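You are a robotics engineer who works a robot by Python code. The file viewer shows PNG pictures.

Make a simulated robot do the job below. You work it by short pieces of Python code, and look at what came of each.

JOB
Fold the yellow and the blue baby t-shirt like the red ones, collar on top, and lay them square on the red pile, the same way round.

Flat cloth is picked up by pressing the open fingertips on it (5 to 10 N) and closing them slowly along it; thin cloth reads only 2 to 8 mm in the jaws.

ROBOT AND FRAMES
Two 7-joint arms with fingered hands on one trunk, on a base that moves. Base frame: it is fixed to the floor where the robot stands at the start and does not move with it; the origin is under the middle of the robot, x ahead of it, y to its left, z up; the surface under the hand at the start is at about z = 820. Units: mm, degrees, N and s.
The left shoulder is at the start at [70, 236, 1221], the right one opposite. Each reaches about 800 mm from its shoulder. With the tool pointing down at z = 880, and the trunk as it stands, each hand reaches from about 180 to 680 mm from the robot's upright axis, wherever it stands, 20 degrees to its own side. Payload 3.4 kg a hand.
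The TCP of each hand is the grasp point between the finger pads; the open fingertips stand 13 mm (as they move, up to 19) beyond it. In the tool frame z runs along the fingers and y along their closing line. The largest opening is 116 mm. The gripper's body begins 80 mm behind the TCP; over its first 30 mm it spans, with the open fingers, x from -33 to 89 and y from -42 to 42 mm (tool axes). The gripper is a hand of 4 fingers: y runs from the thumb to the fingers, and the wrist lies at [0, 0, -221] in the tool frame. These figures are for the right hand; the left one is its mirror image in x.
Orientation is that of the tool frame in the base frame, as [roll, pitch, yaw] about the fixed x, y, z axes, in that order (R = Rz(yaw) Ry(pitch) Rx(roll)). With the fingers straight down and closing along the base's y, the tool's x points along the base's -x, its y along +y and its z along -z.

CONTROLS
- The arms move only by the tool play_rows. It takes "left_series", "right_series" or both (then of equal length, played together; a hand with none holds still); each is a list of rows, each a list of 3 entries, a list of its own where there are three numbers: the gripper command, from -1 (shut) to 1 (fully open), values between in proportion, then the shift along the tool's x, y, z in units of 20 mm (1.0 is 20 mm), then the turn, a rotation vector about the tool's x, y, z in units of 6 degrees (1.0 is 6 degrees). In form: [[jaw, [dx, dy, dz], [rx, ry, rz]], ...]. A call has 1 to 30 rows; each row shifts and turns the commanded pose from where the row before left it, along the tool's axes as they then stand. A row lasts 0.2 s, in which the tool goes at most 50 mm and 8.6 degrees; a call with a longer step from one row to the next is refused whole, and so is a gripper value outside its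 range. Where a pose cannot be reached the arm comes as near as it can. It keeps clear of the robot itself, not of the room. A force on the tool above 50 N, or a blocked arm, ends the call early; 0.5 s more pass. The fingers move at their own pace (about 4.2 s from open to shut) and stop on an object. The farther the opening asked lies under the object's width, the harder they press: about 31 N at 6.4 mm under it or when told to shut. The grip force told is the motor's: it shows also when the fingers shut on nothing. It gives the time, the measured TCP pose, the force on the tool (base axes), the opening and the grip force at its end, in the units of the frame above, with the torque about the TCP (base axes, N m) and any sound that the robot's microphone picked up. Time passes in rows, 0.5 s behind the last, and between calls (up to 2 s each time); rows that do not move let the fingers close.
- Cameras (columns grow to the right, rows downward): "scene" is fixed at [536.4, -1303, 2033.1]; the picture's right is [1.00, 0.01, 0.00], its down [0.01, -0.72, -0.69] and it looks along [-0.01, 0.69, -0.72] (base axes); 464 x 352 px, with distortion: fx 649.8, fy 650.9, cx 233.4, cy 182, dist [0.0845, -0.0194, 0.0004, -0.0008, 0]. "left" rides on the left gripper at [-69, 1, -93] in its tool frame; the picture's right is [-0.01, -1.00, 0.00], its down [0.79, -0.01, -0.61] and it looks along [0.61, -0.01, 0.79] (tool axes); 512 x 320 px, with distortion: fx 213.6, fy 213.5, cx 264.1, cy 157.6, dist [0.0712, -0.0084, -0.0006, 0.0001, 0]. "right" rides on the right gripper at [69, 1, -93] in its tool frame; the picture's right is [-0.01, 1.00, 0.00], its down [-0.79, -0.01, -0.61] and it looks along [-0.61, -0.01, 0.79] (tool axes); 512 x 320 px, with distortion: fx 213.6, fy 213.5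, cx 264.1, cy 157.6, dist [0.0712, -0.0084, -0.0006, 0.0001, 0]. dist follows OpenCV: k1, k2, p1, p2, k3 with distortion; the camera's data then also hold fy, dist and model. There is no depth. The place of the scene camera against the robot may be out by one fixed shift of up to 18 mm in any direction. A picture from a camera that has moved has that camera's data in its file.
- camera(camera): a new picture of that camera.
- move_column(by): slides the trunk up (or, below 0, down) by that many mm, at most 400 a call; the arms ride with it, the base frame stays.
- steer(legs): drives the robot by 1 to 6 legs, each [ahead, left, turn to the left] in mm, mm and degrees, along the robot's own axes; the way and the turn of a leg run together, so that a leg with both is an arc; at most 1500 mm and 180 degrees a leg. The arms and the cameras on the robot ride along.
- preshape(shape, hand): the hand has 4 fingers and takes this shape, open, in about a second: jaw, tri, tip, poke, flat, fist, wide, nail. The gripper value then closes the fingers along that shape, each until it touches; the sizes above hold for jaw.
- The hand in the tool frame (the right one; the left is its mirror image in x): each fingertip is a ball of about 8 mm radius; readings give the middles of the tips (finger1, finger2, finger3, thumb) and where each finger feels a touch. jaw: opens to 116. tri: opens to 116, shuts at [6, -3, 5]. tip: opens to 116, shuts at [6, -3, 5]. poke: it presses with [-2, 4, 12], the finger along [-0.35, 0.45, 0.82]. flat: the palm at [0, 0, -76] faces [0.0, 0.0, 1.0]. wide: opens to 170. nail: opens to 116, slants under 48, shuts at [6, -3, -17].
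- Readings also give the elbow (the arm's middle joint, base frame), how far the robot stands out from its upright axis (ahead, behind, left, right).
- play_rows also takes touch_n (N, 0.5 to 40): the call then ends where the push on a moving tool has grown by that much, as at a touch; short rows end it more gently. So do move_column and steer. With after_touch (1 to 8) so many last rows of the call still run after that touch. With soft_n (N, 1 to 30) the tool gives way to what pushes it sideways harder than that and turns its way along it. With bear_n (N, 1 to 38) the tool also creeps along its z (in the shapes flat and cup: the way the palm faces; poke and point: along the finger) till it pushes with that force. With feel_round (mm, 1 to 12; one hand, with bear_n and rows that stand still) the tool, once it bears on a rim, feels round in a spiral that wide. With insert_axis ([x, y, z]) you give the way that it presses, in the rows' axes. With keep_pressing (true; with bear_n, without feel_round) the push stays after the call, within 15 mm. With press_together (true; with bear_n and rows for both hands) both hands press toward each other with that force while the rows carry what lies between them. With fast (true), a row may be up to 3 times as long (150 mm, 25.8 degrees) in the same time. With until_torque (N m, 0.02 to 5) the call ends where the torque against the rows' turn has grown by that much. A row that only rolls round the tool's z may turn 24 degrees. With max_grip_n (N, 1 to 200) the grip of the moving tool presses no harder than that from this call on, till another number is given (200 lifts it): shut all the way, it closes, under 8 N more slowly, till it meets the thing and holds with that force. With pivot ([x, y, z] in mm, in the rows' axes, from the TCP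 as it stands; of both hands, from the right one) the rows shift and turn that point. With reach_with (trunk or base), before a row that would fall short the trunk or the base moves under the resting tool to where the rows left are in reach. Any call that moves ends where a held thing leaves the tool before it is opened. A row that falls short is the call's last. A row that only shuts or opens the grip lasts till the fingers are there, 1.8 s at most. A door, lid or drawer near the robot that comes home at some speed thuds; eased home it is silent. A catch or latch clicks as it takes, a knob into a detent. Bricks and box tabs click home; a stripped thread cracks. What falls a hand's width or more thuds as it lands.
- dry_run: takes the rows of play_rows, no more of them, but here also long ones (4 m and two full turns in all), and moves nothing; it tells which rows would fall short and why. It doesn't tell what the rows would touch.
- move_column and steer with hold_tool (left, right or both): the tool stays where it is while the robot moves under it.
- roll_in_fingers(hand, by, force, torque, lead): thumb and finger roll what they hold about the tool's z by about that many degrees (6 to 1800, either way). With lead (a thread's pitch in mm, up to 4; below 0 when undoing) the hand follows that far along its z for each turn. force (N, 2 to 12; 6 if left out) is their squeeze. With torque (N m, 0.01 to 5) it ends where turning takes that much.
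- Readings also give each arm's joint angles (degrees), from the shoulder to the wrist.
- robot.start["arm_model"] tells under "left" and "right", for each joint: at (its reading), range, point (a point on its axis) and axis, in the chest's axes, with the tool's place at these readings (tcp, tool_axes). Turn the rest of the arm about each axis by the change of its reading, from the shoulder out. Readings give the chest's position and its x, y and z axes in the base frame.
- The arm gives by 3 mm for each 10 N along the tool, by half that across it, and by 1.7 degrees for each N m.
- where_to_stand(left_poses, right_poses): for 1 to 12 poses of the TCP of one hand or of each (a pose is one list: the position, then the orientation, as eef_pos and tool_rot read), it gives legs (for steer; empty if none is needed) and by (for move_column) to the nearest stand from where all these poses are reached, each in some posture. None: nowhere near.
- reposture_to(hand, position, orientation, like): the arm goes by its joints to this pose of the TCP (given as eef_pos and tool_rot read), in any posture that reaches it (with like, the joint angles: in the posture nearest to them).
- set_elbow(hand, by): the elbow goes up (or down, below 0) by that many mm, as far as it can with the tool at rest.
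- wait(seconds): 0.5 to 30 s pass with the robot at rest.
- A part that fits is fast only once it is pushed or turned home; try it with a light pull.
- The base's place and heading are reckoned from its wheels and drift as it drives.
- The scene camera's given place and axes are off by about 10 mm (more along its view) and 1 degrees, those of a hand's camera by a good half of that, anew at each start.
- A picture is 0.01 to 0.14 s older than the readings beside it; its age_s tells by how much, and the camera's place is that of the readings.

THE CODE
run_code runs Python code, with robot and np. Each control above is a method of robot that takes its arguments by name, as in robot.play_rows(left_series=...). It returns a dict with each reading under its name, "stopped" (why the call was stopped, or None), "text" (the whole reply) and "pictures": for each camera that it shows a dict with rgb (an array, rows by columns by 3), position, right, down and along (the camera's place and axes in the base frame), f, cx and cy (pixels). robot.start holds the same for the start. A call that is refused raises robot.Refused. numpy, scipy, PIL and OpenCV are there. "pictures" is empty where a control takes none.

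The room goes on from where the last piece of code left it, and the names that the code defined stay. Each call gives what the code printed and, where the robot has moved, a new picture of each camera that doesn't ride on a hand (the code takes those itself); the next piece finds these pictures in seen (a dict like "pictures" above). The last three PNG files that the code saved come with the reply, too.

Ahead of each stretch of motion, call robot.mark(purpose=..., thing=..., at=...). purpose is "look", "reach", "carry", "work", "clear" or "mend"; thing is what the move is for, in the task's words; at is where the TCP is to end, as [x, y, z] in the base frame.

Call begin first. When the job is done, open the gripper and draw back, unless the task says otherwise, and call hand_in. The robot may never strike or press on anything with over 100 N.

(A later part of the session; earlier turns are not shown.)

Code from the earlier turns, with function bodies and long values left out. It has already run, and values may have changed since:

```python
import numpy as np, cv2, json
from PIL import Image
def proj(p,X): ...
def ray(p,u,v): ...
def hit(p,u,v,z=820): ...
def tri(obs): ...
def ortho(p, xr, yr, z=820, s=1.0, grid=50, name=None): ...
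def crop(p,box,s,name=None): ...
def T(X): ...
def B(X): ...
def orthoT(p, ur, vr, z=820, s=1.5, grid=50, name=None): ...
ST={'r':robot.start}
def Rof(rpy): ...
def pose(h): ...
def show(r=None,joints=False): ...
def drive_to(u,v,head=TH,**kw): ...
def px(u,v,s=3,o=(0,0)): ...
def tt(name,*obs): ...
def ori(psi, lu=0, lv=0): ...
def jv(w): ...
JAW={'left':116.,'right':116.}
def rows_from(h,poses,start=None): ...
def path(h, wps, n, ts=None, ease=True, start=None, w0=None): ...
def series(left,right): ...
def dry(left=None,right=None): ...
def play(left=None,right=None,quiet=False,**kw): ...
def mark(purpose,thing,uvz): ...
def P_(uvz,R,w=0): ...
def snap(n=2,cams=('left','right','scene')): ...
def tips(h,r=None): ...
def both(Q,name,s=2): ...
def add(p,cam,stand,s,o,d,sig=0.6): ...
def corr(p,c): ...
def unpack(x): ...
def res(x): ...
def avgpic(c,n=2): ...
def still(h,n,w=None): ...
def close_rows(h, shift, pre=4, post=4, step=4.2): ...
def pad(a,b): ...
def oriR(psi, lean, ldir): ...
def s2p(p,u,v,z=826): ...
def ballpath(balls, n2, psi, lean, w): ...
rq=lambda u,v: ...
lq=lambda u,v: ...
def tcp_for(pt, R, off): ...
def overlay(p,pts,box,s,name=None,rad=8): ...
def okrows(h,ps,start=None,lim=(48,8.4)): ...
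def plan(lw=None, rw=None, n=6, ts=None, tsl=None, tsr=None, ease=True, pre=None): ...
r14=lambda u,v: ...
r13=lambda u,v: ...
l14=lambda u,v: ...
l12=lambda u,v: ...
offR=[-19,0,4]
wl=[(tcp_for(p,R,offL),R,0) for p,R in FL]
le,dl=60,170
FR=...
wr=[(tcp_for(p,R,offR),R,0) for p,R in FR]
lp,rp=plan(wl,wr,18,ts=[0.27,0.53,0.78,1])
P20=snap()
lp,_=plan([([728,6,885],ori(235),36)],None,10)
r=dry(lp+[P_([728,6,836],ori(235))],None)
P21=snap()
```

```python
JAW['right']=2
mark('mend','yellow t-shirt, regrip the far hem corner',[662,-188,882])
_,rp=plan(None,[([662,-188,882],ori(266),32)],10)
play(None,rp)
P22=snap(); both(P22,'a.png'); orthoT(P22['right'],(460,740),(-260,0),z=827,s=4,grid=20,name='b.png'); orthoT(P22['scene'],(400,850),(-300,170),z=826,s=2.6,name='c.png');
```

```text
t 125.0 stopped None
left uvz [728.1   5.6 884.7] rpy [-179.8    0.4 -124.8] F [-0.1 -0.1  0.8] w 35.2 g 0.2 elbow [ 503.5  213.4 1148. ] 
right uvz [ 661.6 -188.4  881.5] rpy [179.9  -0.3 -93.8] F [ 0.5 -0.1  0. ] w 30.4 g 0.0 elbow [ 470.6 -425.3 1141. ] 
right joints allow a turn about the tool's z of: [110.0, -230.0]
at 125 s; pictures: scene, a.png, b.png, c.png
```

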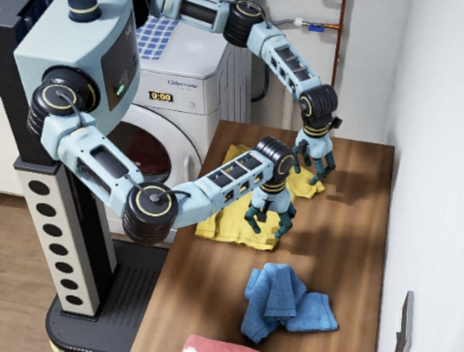

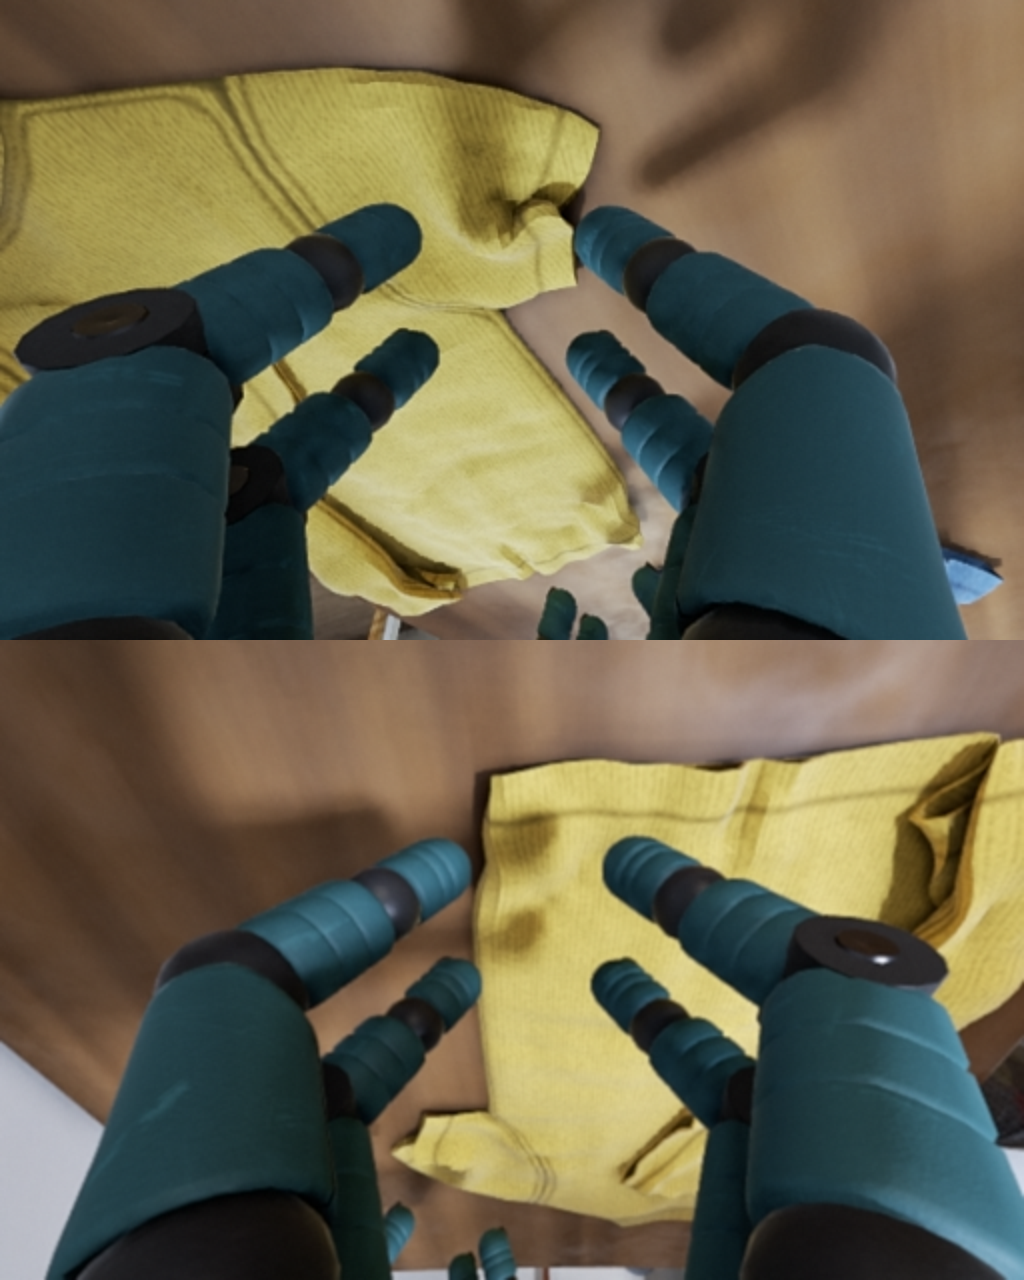

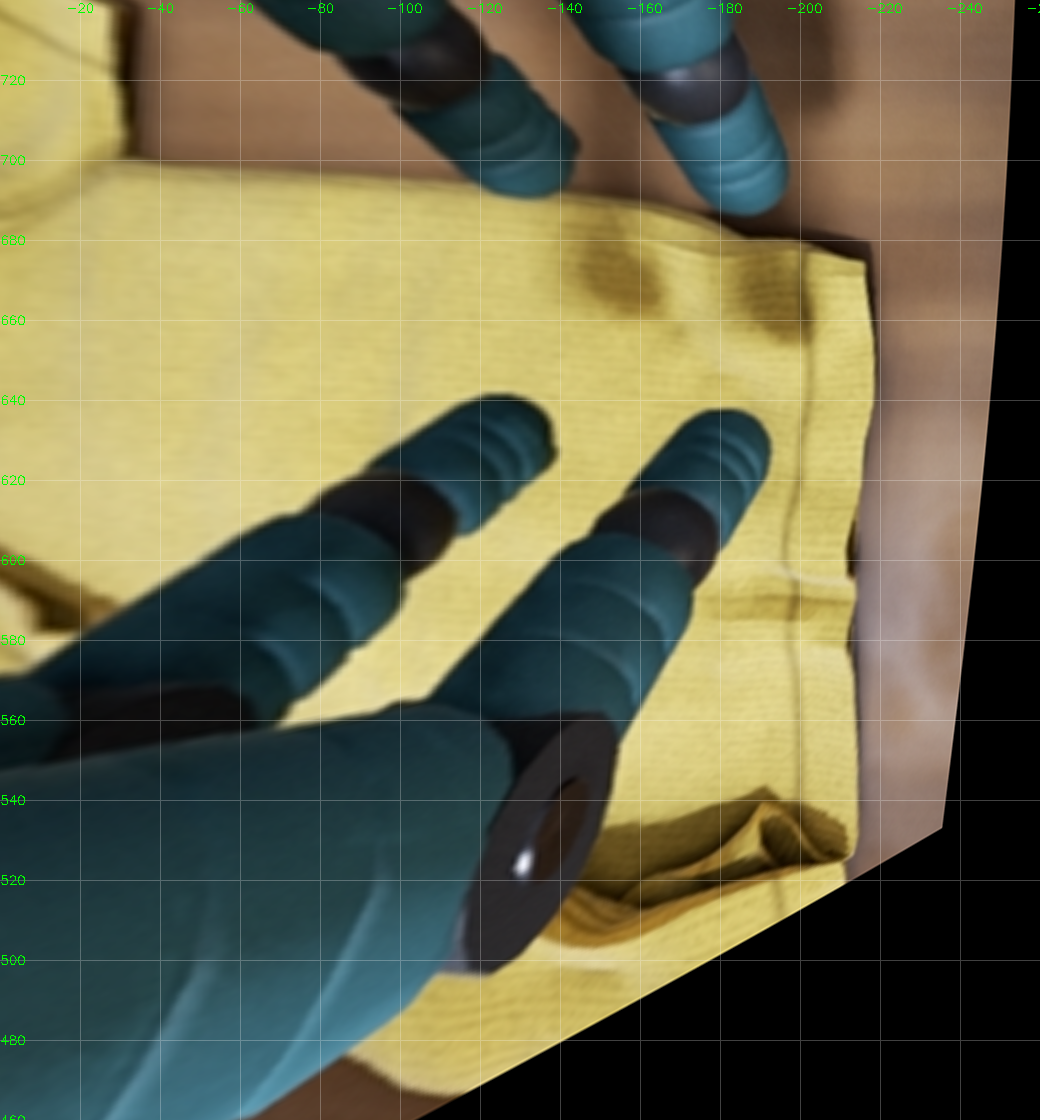

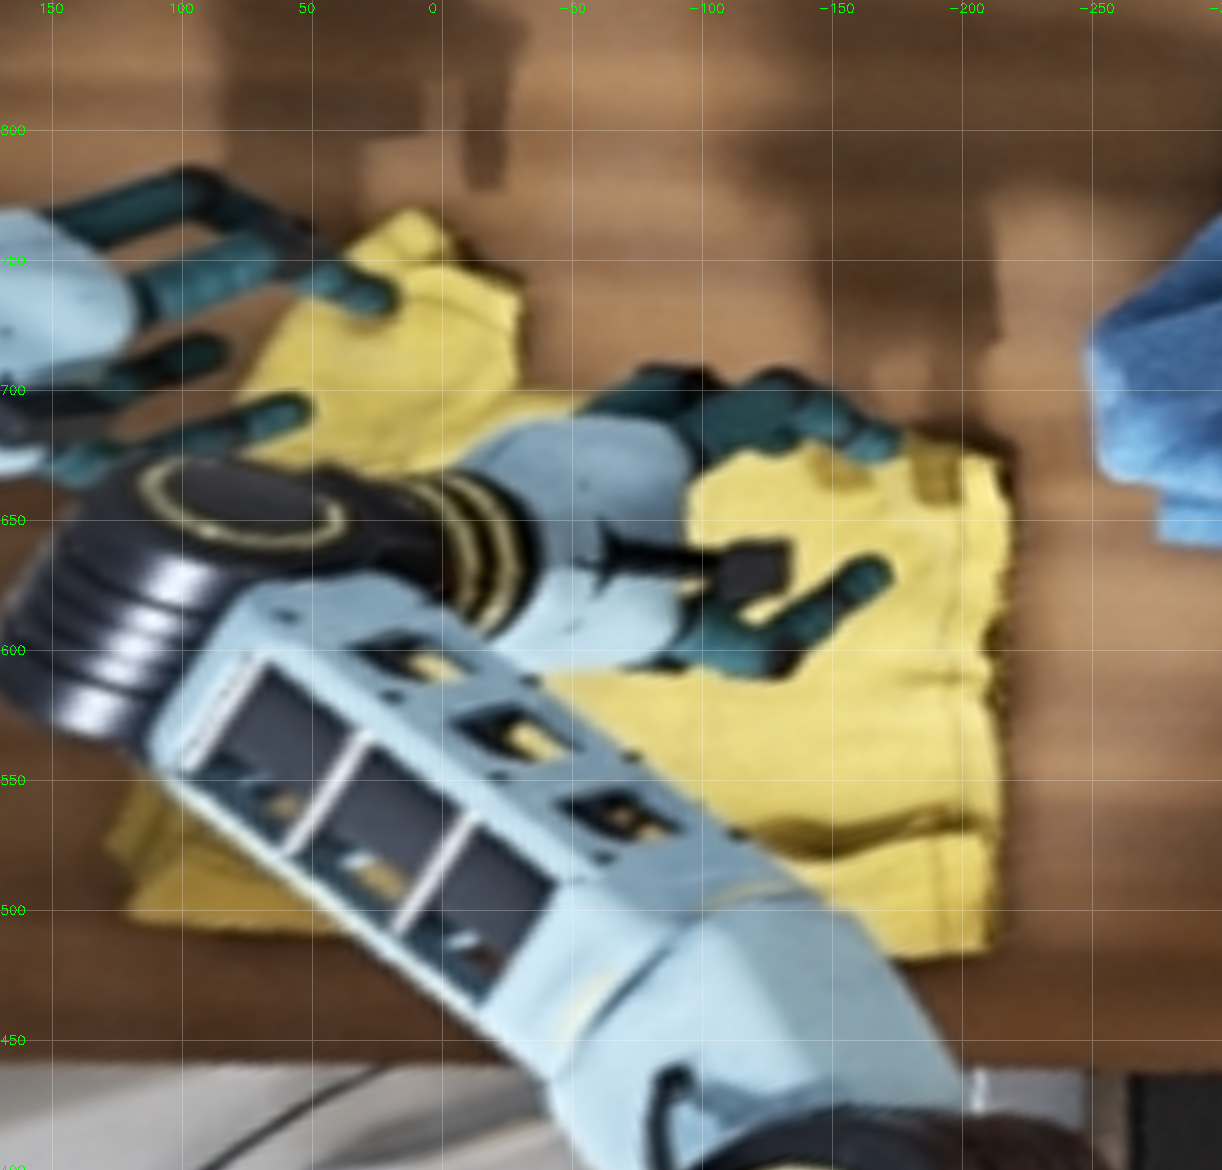

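```python
RL=ori(233); RR=ori(258); gL=np.array([731,8.8,838.]); gR=np.array([663.5,-182,838.])
mark('work','yellow t-shirt, pinch the far cuff and far hem edge',gL)
lp,rp=plan([(gL,RL,34)],[(gR,RR,30)],6); play(lp,rp,quiet=True)
r=play(*pad(close_rows('left',[-0.8,0.6],pre=5),close_rows('right',[-0.78,0.17],pre=6)),bear_n=7)
print(r['left_fingertips'],r['right_fingertips'])
P23=snap(1); both(P23,'a.png')
```

```text
left joints allow a turn about the tool's z of: [180.0, -170.0]
right joints allow a turn about the tool's z of: [110.0, -240.0]
t 130.6 stopped None
left uvz [718.8  17.4 832.2] rpy [ 179.8    0.1 -126.8] F [ 2.2 -0.5  6.8] w 17.6 g 31.2 elbow [ 496.   214.8 1126. ] 
right uvz [ 653.7 -179.6  831.7] rpy [-180.     0.4 -102.2] F [ 2.3 -0.9  7.3] w 16.1 g 31.3 elbow [ 467.2 -414.8 1118. ] 
left joints allow a turn about the tool's z of: [180.0, -170.0]
right joints allow a turn about the tool's z of: [130.0, -240.0]
[[-19.0, 6.2, -0.2], [18.9, 8.3, 1.1], [19.4, -7.3, 1.5], [-18.4, -9.3, 0.9]] [[18.9, 6.4, 0.1], [-19.5, 7.6, 1.1], [-19.1, -6.7, 0.6], [18.4, -10.5, 2.0]]
at 131 s; pictures: scene, a.png
```

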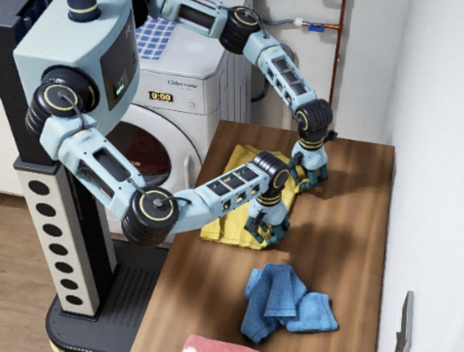

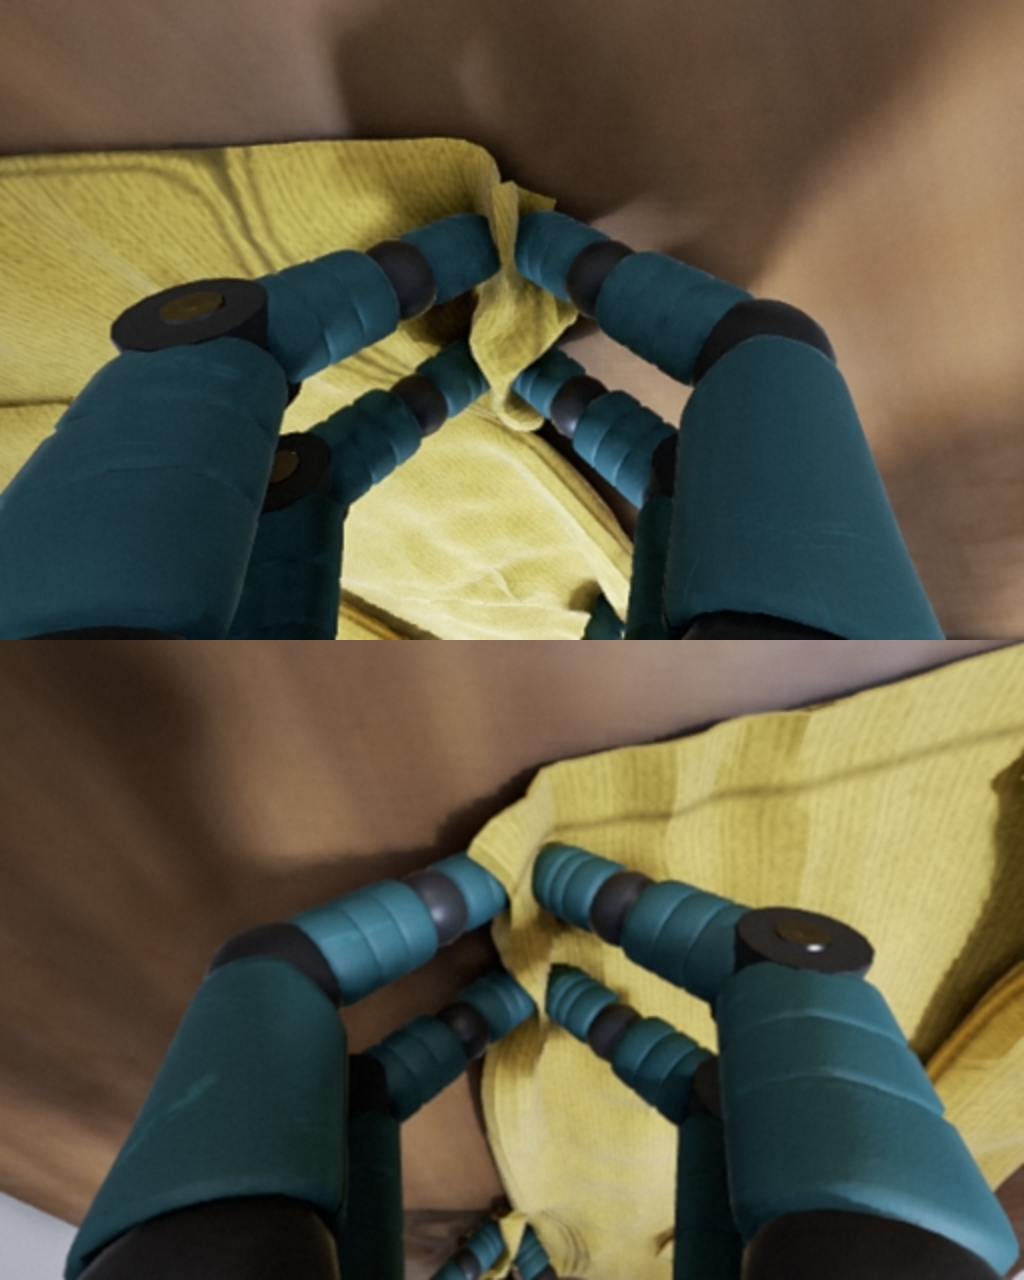

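```python
orthoT(P23['scene'],(400,850),(-300,170),z=826,s=2.6,name='c.png');
```

```text
at 131 s; pictures: c.png
```

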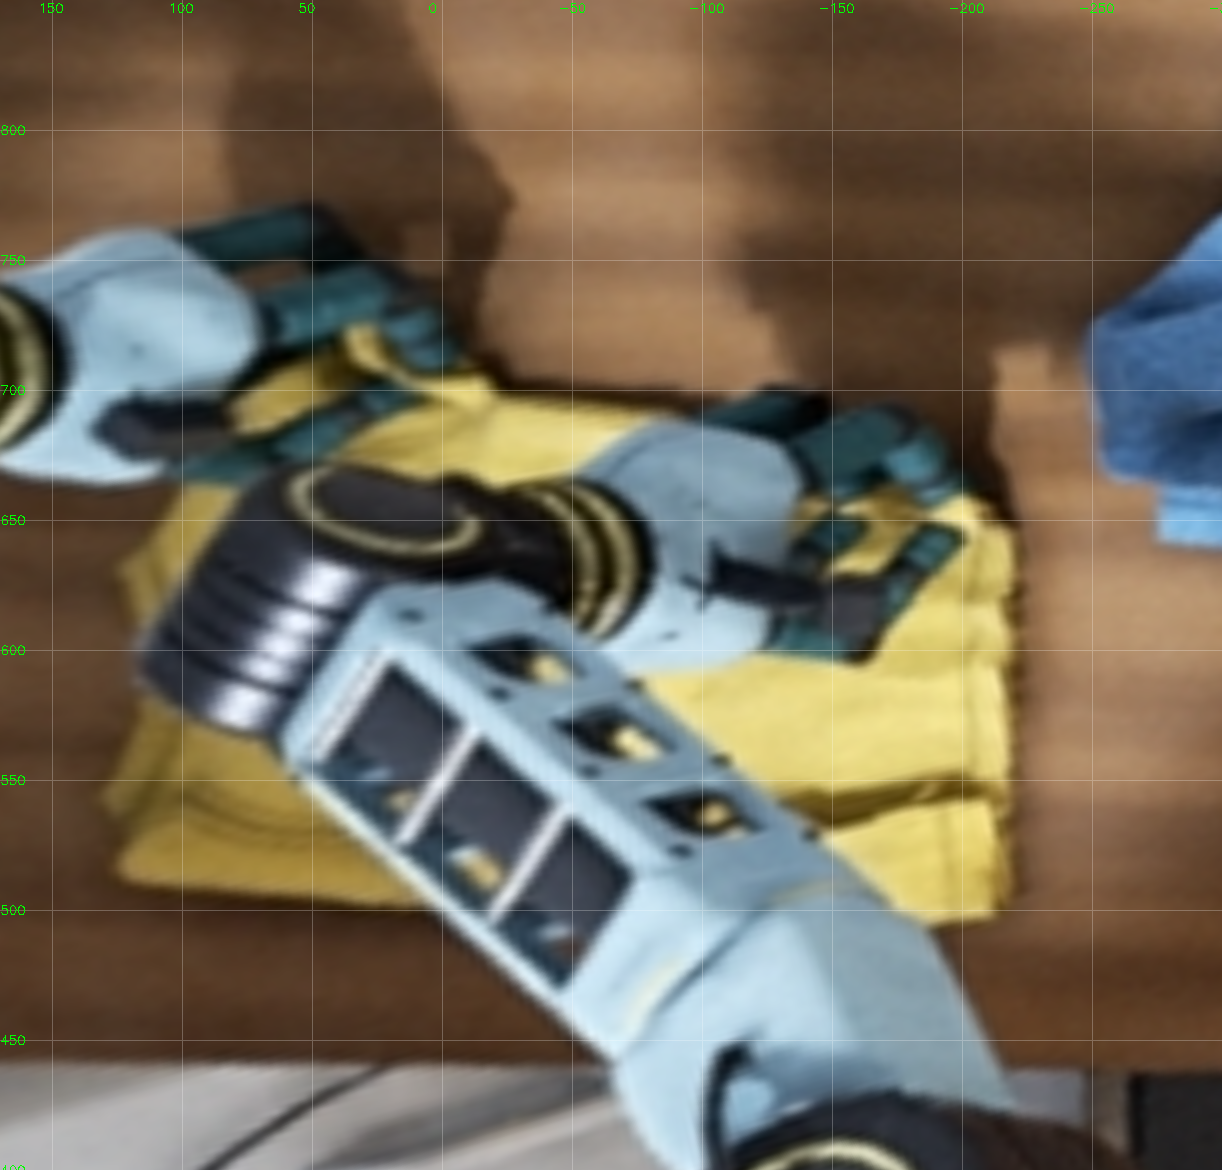

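```python
wl=[([700,19,872],oriR(246,8,160),0),([652,22,892],oriR(267,17,177),0),([612,25,876],oriR(287,28,190),0),([595,26,852],oriR(299,36,200),0)]
wr=[([650,-180,854],oriR(261,11,172),0),([638,-180,864],oriR(266,24,175),0),([624,-180,859],oriR(271,37,176),0),([615,-180,847],oriR(273,47,176),0)]
lp,rp=plan(wl,wr,14,ts=[0.26,0.53,0.79,1]); r=dry(lp,rp)
if 'every row' in r['text']:
    mark('work','yellow t-shirt, fold the far side in',wl[-1][0])
    play(lp,rp)
    P24=snap(1); both(P24,'a.png'); orthoT(P24['scene'],(400,850),(-300,170),z=826,s=2.6,name='b.png');
```

```text
left_series 14 max step 19.27127860878201 7.9984335526051495
right_series 14 max step 5.891044914450555 4.924828160313545
every row is in reach
left fingertips at the last pose, as now bent (base frame): [[577.0, -86.0, 844.0], [585.0, -124.0, 846.0], [598.0, -119.0, 855.0], [590.0, -82.0, 853.0]]
right fingertips at the last pose, as now bent (base frame): [[552.0, -328.0, 842.0], [559.0, -291.0, 836.0], [570.0, -292.0, 847.0], [565.0, -329.0, 852.0]]
t 134.0 stopped None
left uvz [594.3  27.5 849.1] rpy [-144.4   -5.4  -63.2] F [-0.8 -0.5 -1.8] w 16.3 g 31.0 elbow [ 461.2  282.9 1091. ] 
right uvz [ 615.  -180.1  844.5] rpy [-133.1   -5.2  -89.2] F [ 1.6 -0.  -0.7] w 15.1 g 31.7 elbow [ 504.4 -379.8 1209. ] 
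left joints allow a turn about the tool's z of: [330.0, -50.0]
right joints allow a turn about the tool's z of: [40.0, -300.0]
at 134 s; pictures: scene, a.png, b.png
```

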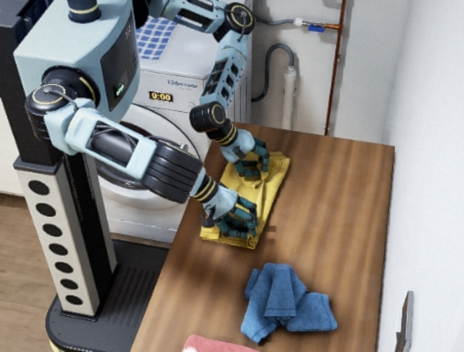

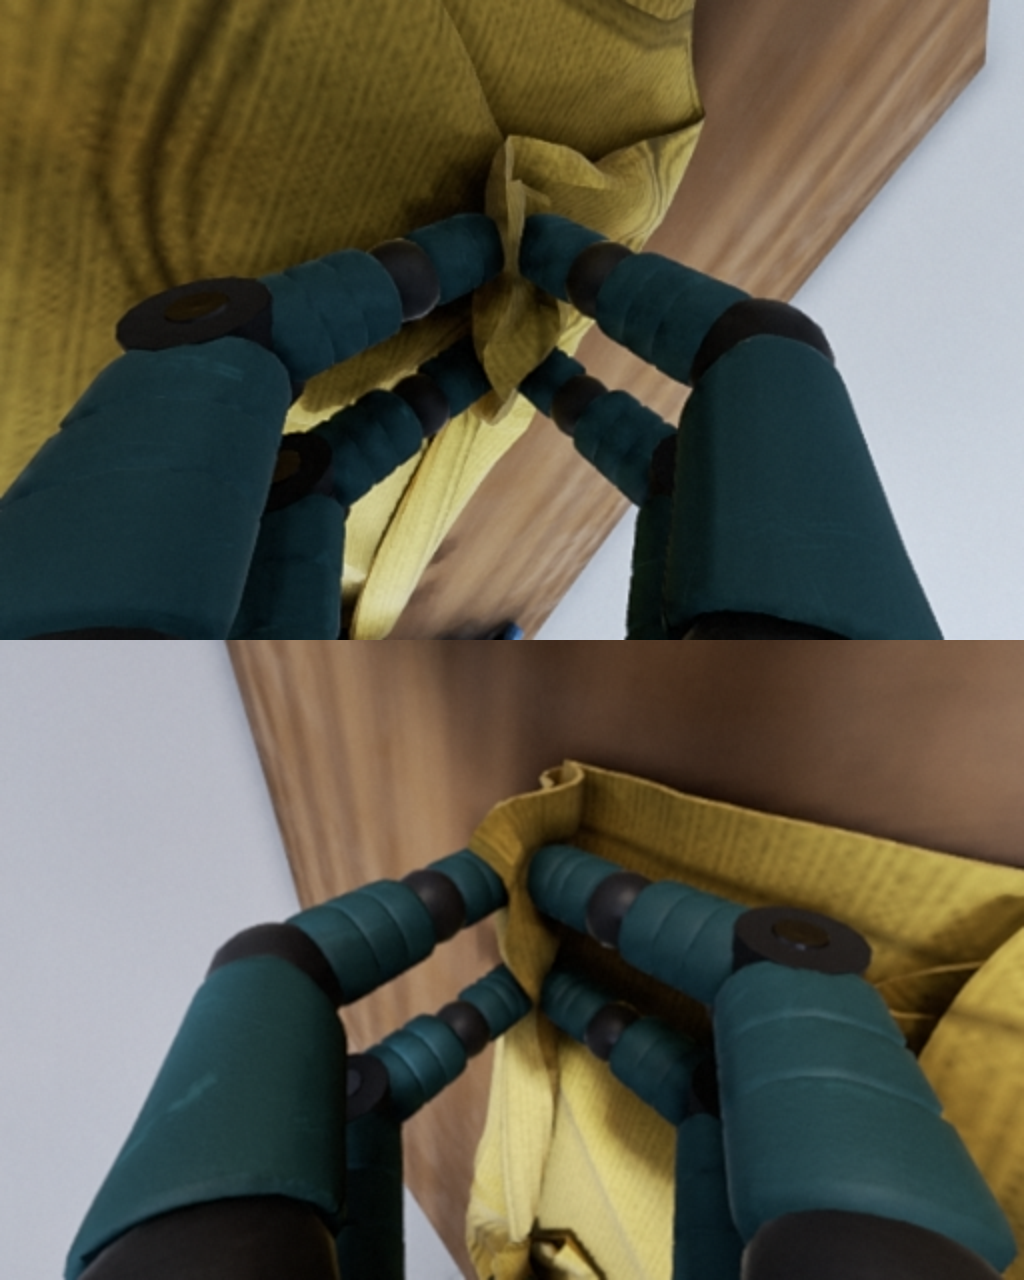

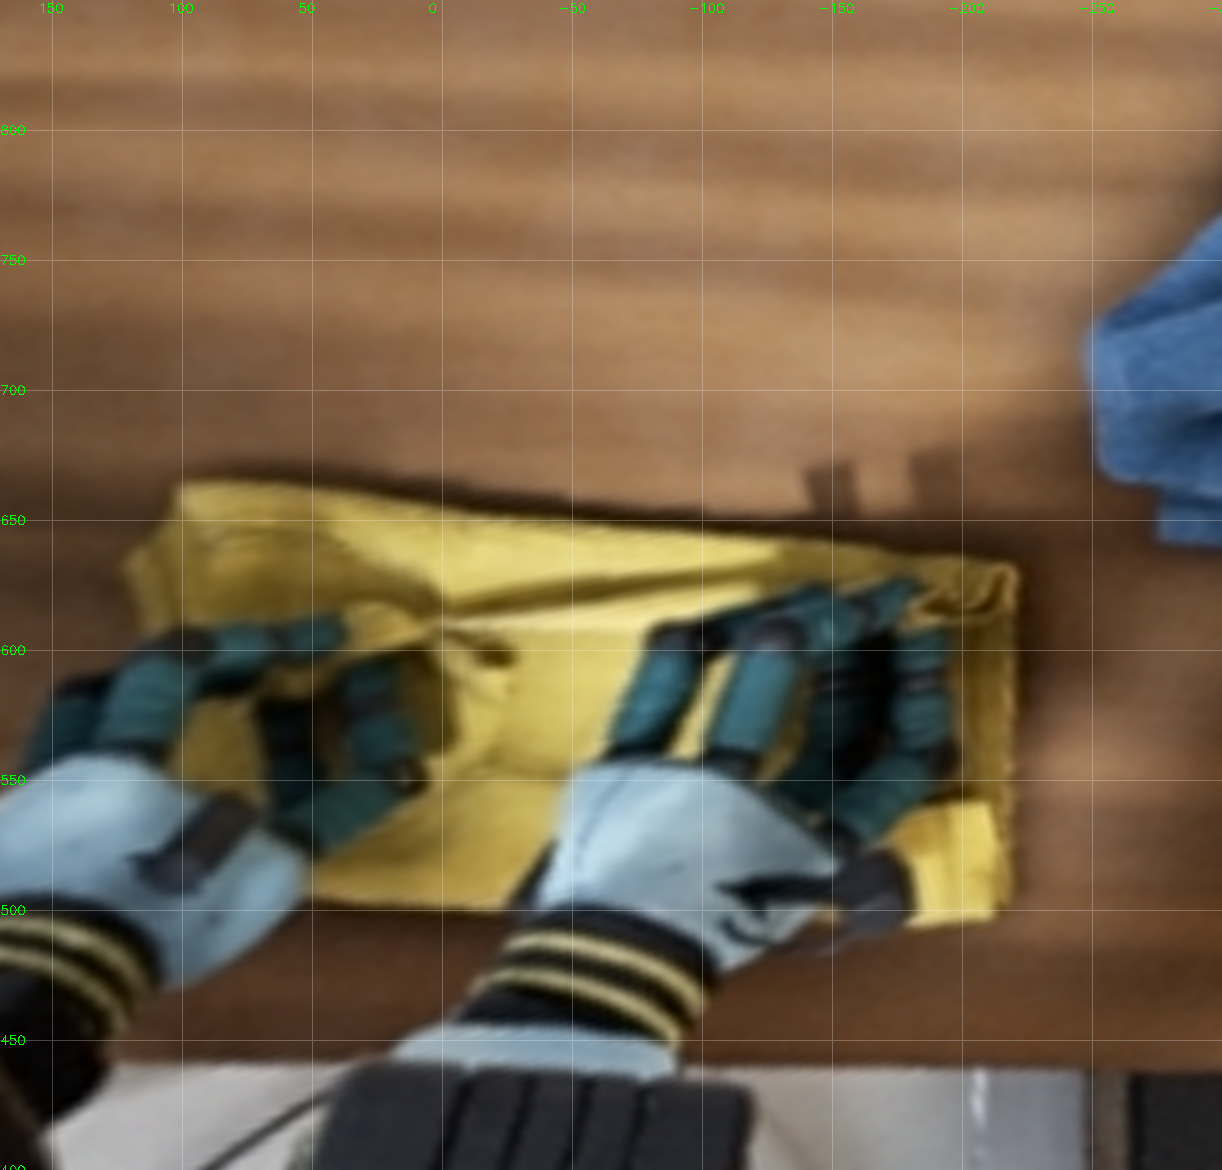

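```python
pl=T(pose('left')[0]); pr=T(pose('right')[0])
l0=path('left',[(pl+[-10,0,0],None,0)],3)+[]; r0=path('right',[(pr+[-12,0,1],None,0)],3)
l0+=path('left',[(pl+[-12,-1,4],None,22)],5,ease=False,start=l0[-1][:2],w0=0); r0+=path('right',[(pr+[-16,0,7],None,22)],5,ease=False,start=r0[-1][:2],w0=0)
mark('clear','yellow t-shirt, far side',[570,90,950])
lp,rp=plan([(pl+[-32,-6,26],oriR(295,28,200),26),([565,110,955],ori(270,-3),40)],[(pr+[-40,0,26],oriR(272,38,178),26),([555,-215,955],ori(270,-3),40)],11,ts=[0.3,1],pre=(l0,r0))
play(lp,rp)
P25=snap(); both(P25,'a.png'); orthoT(P25['scene'],(420,760),(-280,170),z=828,s=2.8,name='b.png');
a=orthoT(P25['left'],(450,710),(-260,160),z=830,s=2.5); b=orthoT(P25['right'],(450,710),(-260,160),z=830,s=2.5); Image.fromarray(np.vstack([a,b])).save('c.png')
```

```text
t 138.7 stopped None
left uvz [564.9 110.2 955.1] rpy [-177.    -0.3  -89.7] F [ 0.3 -0.8  0.3] w 40.0 g 0.1 elbow [ 422.5  386.9 1199. ] 
right uvz [ 554.5 -214.5  955.3] rpy [-176.9   -0.2  -90.2] F [ 0.7 -0.2 -0.7] w 37.9 g 0.1 elbow [ 434.  -481.6 1278. ] 
left joints allow a turn about the tool's z of: [240.0, -100.0]
right joints allow a turn about the tool's z of: [90.0, -240.0]
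at 139 s; pictures: scene, a.png, b.png, c.png
```

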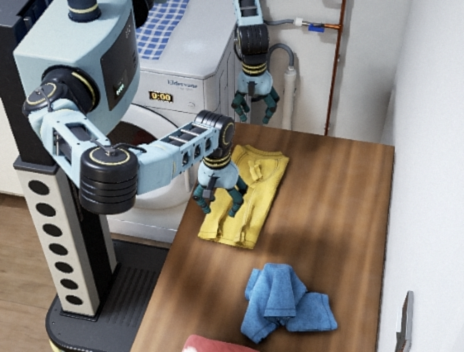

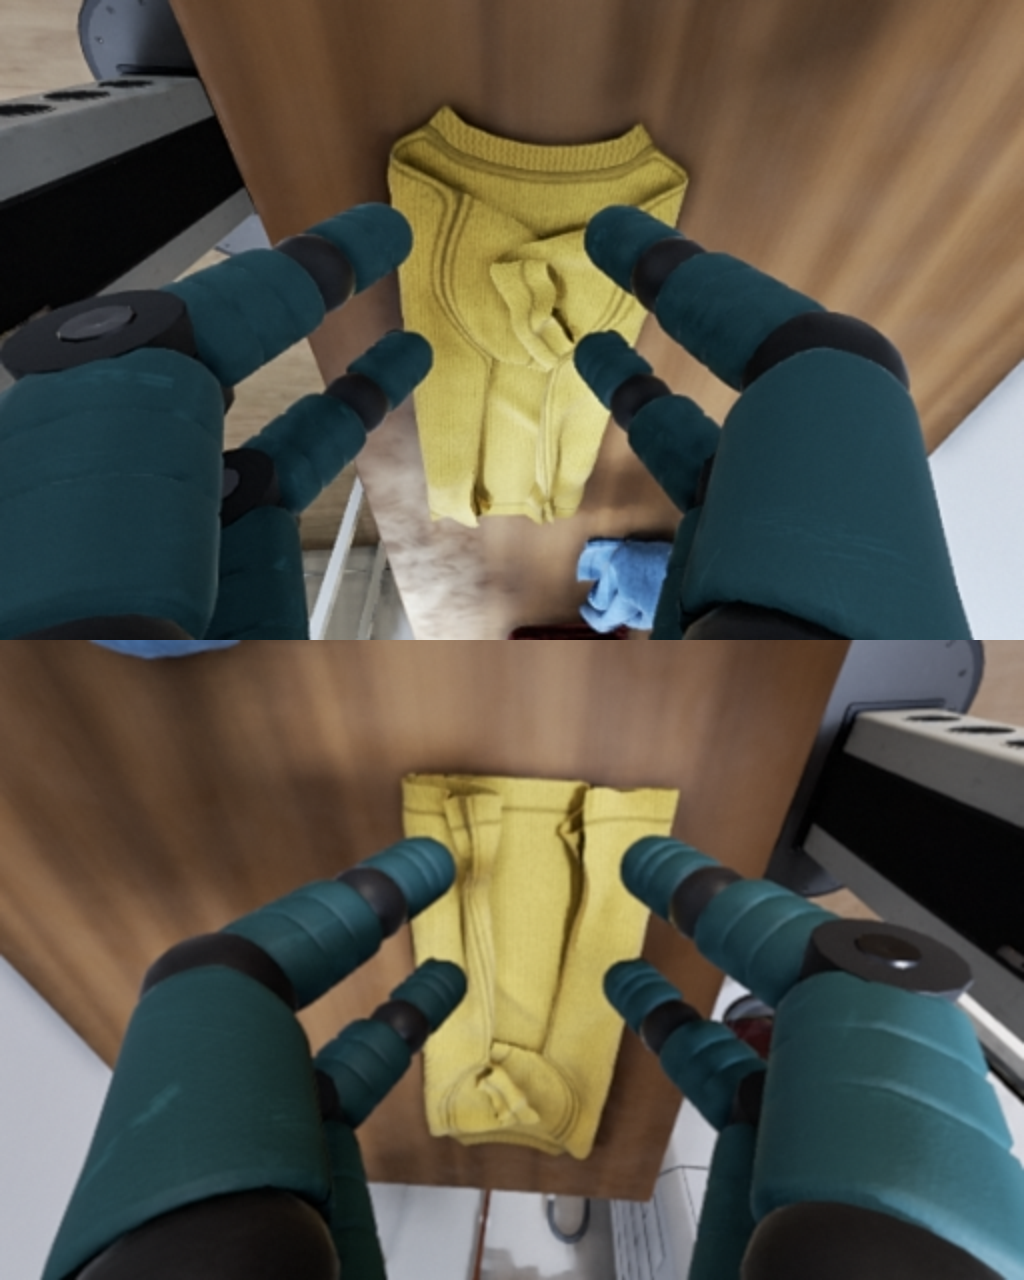

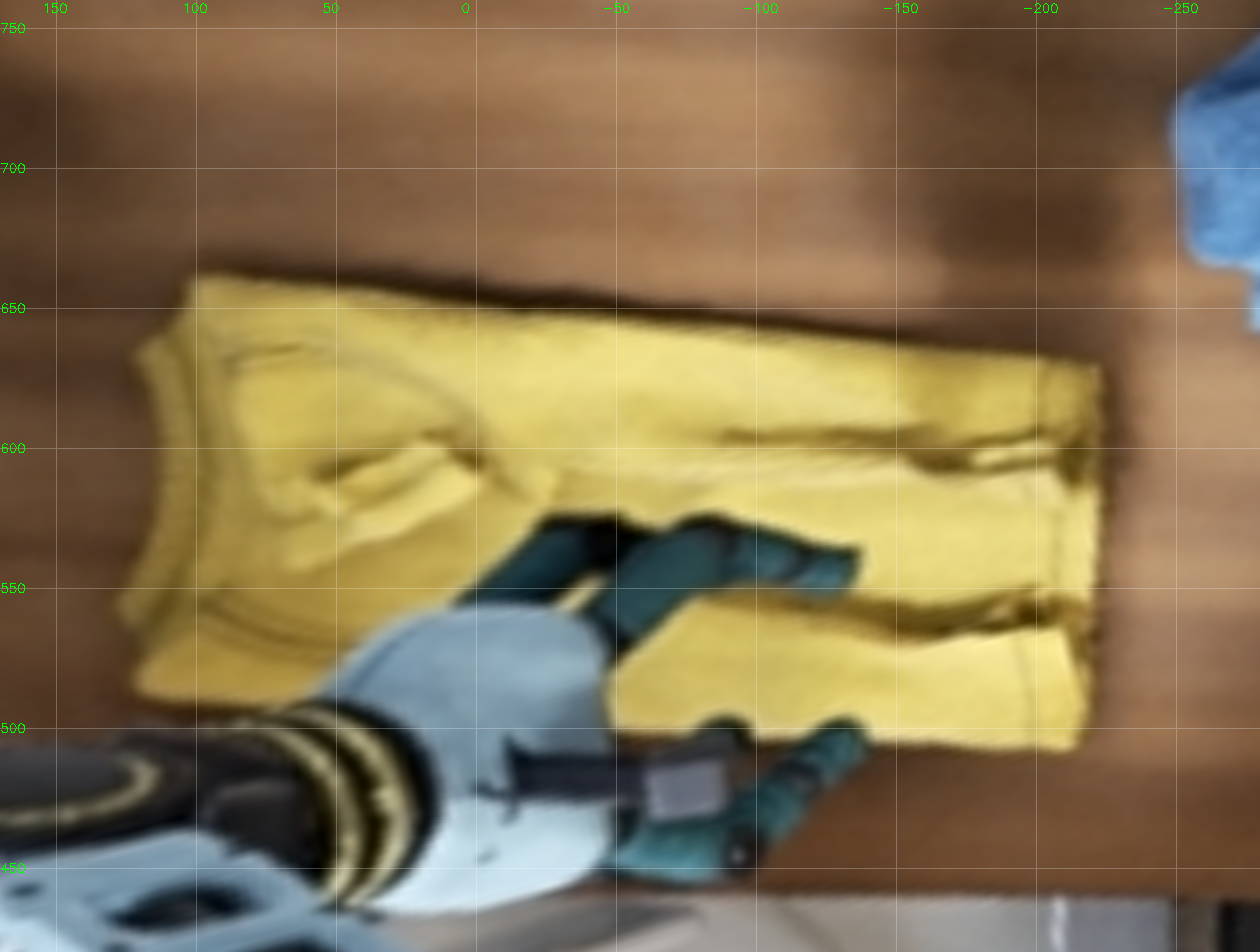

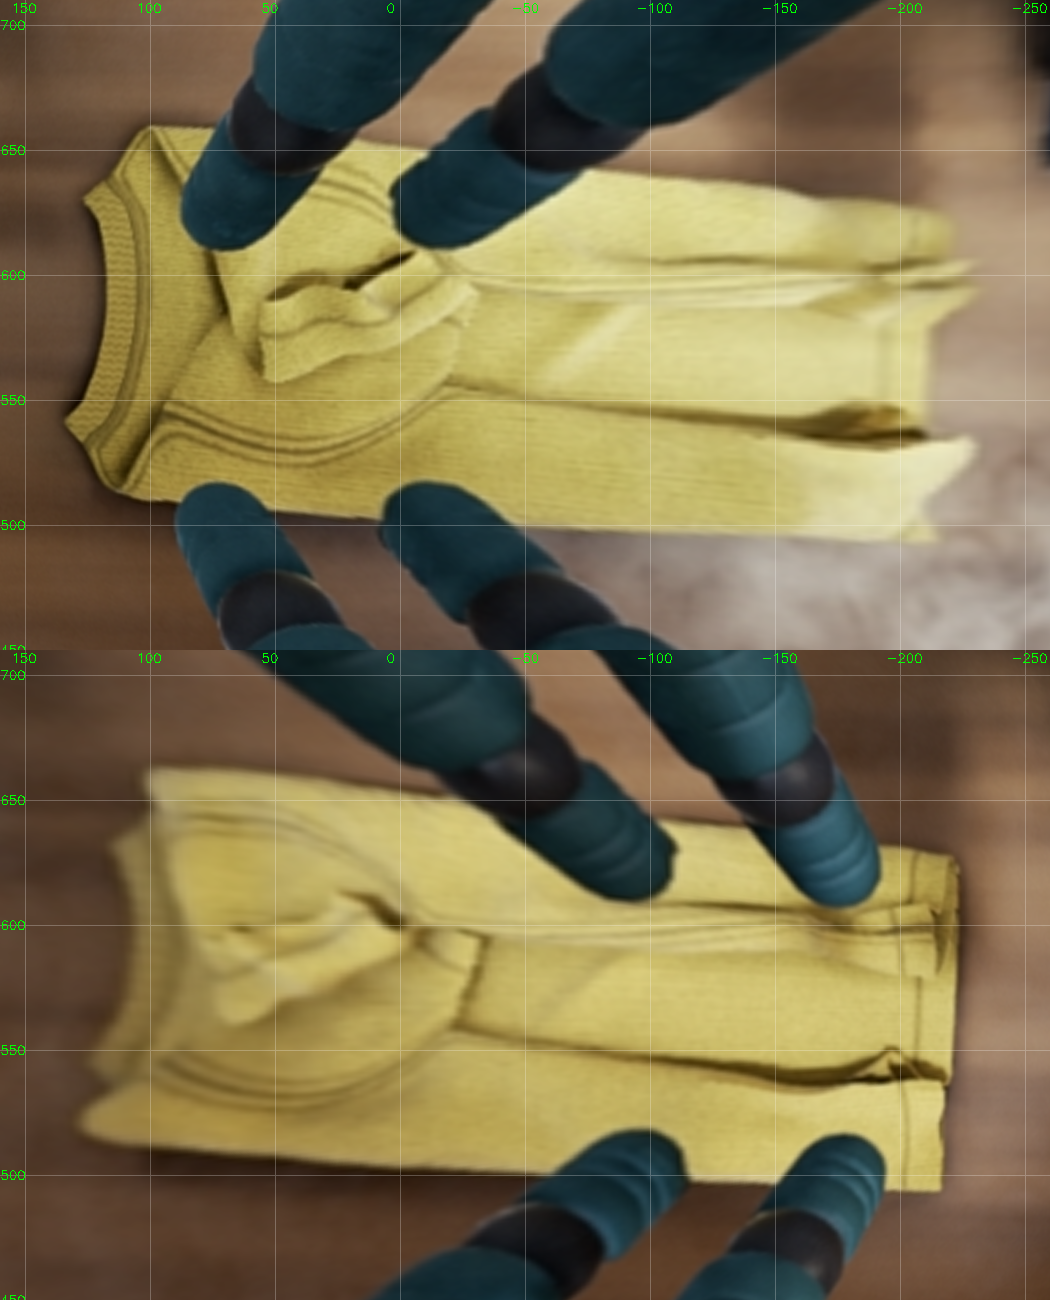

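```python
P25=snap(4)
crop(P25['left'],(225,105,315,200),11,'a.png'); crop(P25['right'],(215,190,295,255),13,'b.png'); crop(P25['right'],(190,55,350,135),8,'c.png');
```

```text
at 139 s; pictures: a.png, b.png, c.png
```

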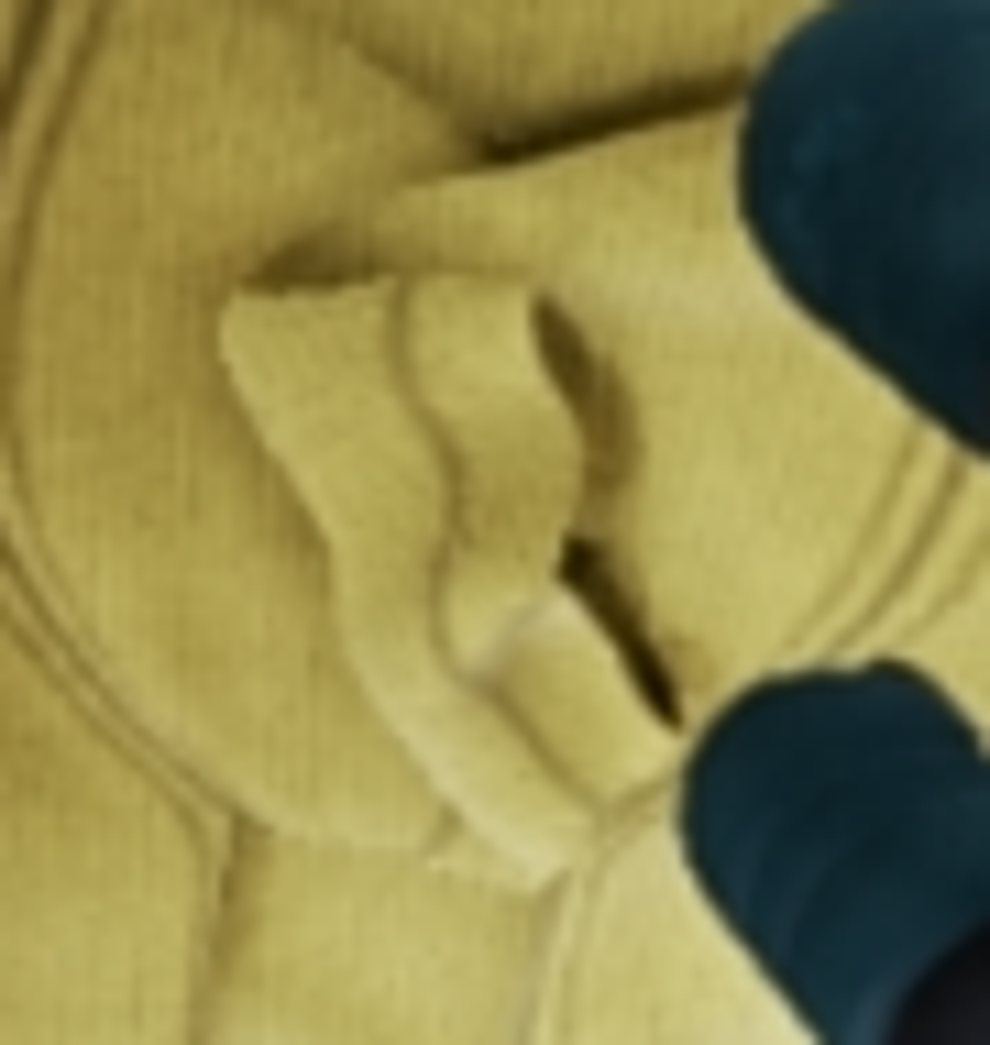

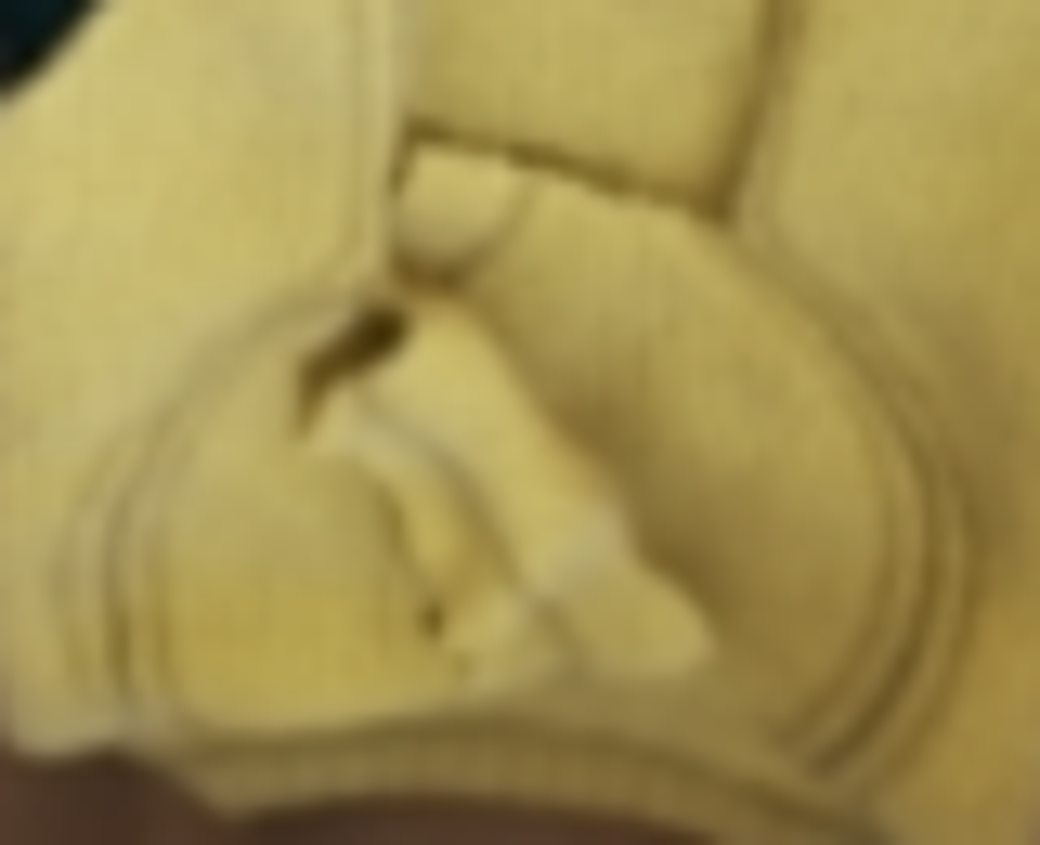

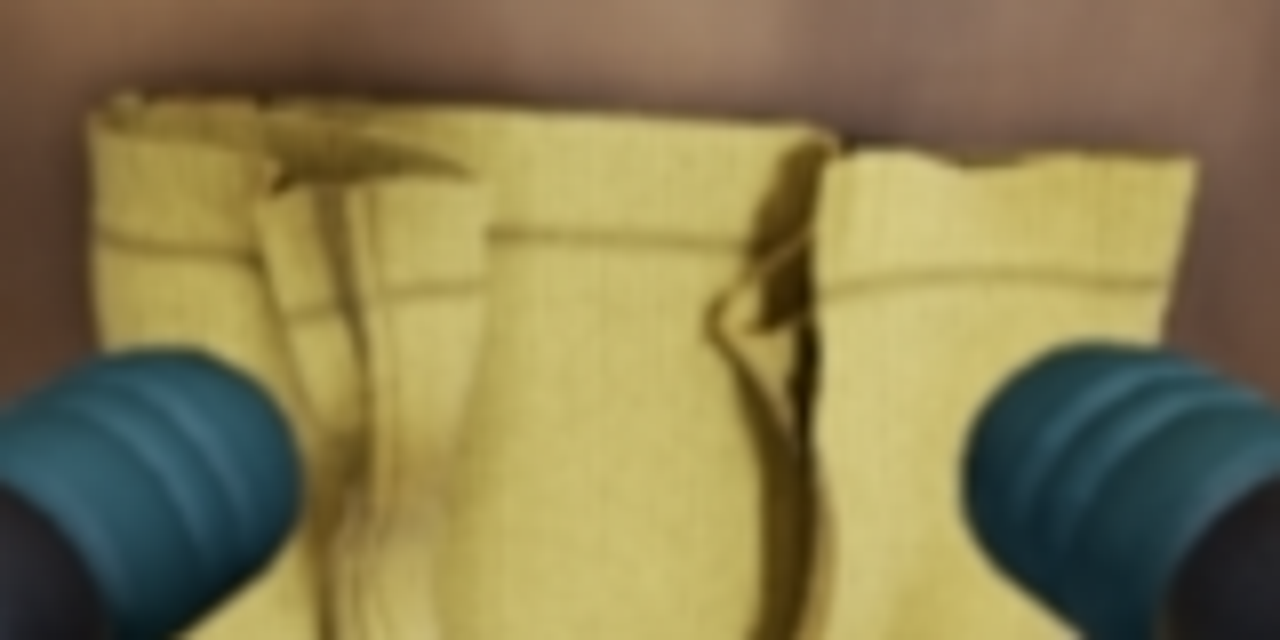

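```python
la=lambda u,v:(P25['left'],px(u,v,11,(225,105))); rb=lambda u,v:(P25['right'],px(u,v,13,(215,190))); rc=lambda u,v:(P25['right'],px(u,v,8,(190,55)))
tt('cuffA',la(228,300),rb(712,655)); tt('cuffB',la(545,885),rb(440,295)); tt('ridgeA',la(530,285),rb(455,660)); tt('ridgeB',la(680,745),rb(310,435)); tt('nearpit',la(228,820),rb(735,215))
tt('hem near flap',rc(828,165),(P25['left'],px(478,527,2))); tt('hem far flap',rc(492,180),(P25['left'],px(540,524,2))); tt('hem nearfold',rc(1197,158),(P25['left'],px(430,520,2))); tt('hem farfold',rc(90,110),(P25['left'],px(577,513,2)))
tt('N1',(P25['left'],px(446,105,2)),(P25['scene'],s2p(P25['scene'],545,129,828))); tt('N2',(P25['left'],px(642,123,2)),(P25['scene'],s2p(P25['scene'],632,122,828)))
tt('sh near',(P25['left'],px(390,155,2)),(P25['right'],px(585,520,2)));tt('sh far',(P25['left'],px(689,180,2)),(P25['right'],px(432,494,2)))
```

```text
cuffA [559.4  57.6 836.6] [0.8 0.8]
cuffB [592.1 -19.2 841.4] [0.8 0.8]
ridgeA [591.4  59.2 838. ] [2.8 2.8]
ridgeB [607.5   4.  844.1] [0.5 0.5]
nearpit [556.5 -19.7 828.2] [1.2 1.2]
hem near flap [ 536.8 -217.8  836.5] [0.8 0.8]
hem far flap [ 585.2 -215.8  836.7] [7.7 7.7]
hem nearfold [ 492.6 -215.9  828.4] [0.8 0.8]
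hem farfold [ 628.8 -220.6  826.3] [0.3 0.3]
N1 [542.6 133.6 823.7] [1.5 1.5]
N2 [632.4 125.7 824.8] [0.8 0.8]
sh near [516.5 115.4 837.7] [1.2 1.2]
sh far [661.2  99.9 829.3] [0.4 0.4]
at 139 s; pictures: none, as the robot has not moved
```

```python
RL=ori(177); gL=np.array([561.5,-198,841.])
mark('reach','yellow t-shirt, middle of the hem',gL)
lp,rp=plan([([562,-150,915],ori(195),34),([561.5,-196,880],RL,34)],[([520,-400,985],ori(320,0,-18),40)],14,tsl=[0.8,1])
r=dry(lp,rp)
if 'every row' in r['text']:
    play(lp,rp)
    P26=snap(); both(P26,'a.png'); orthoT(P26['left'],(470,660),(-260,-120),z=828,s=6,grid=20,name='b.png');
```

```text
left_series 15 max step 28.00395980539418 8.236073494089526
right_series 15 max step 16.71430052004331 4.616855807689482
every row is in reach
left fingertips at the last pose, as now bent (base frame): [[531.0, -292.0, 874.0], [494.0, -282.0, 875.0], [479.0, -336.0, 874.0], [515.0, -346.0, 874.0]]
right fingertips at the last pose, as now bent (base frame): [[410.0, -534.0, 969.0], [388.0, -504.0, 977.0], [431.0, -473.0, 990.0], [454.0, -502.0, 982.0]]
t 142.5 stopped None
left uvz [ 561.3 -196.7  879. ] rpy [179.6  -0.3 176.8] F [ 0.1 -0.4  0.6] w 34.5 g 0.0 elbow [ 494.1   95.5 1160. ] 
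right uvz [ 520.2 -401.4  984.1] rpy [-166.    11.8  -38.4] F [0.4 0.9 0. ] w 37.9 g 0.1 elbow [ 229.  -563.5 1197. ] 
left joints allow a turn about the tool's z of: [160.0, -180.0]
right joints allow a turn about the tool's z of: [200.0, -140.0]
at 142 s; pictures: scene, a.png, b.png
```

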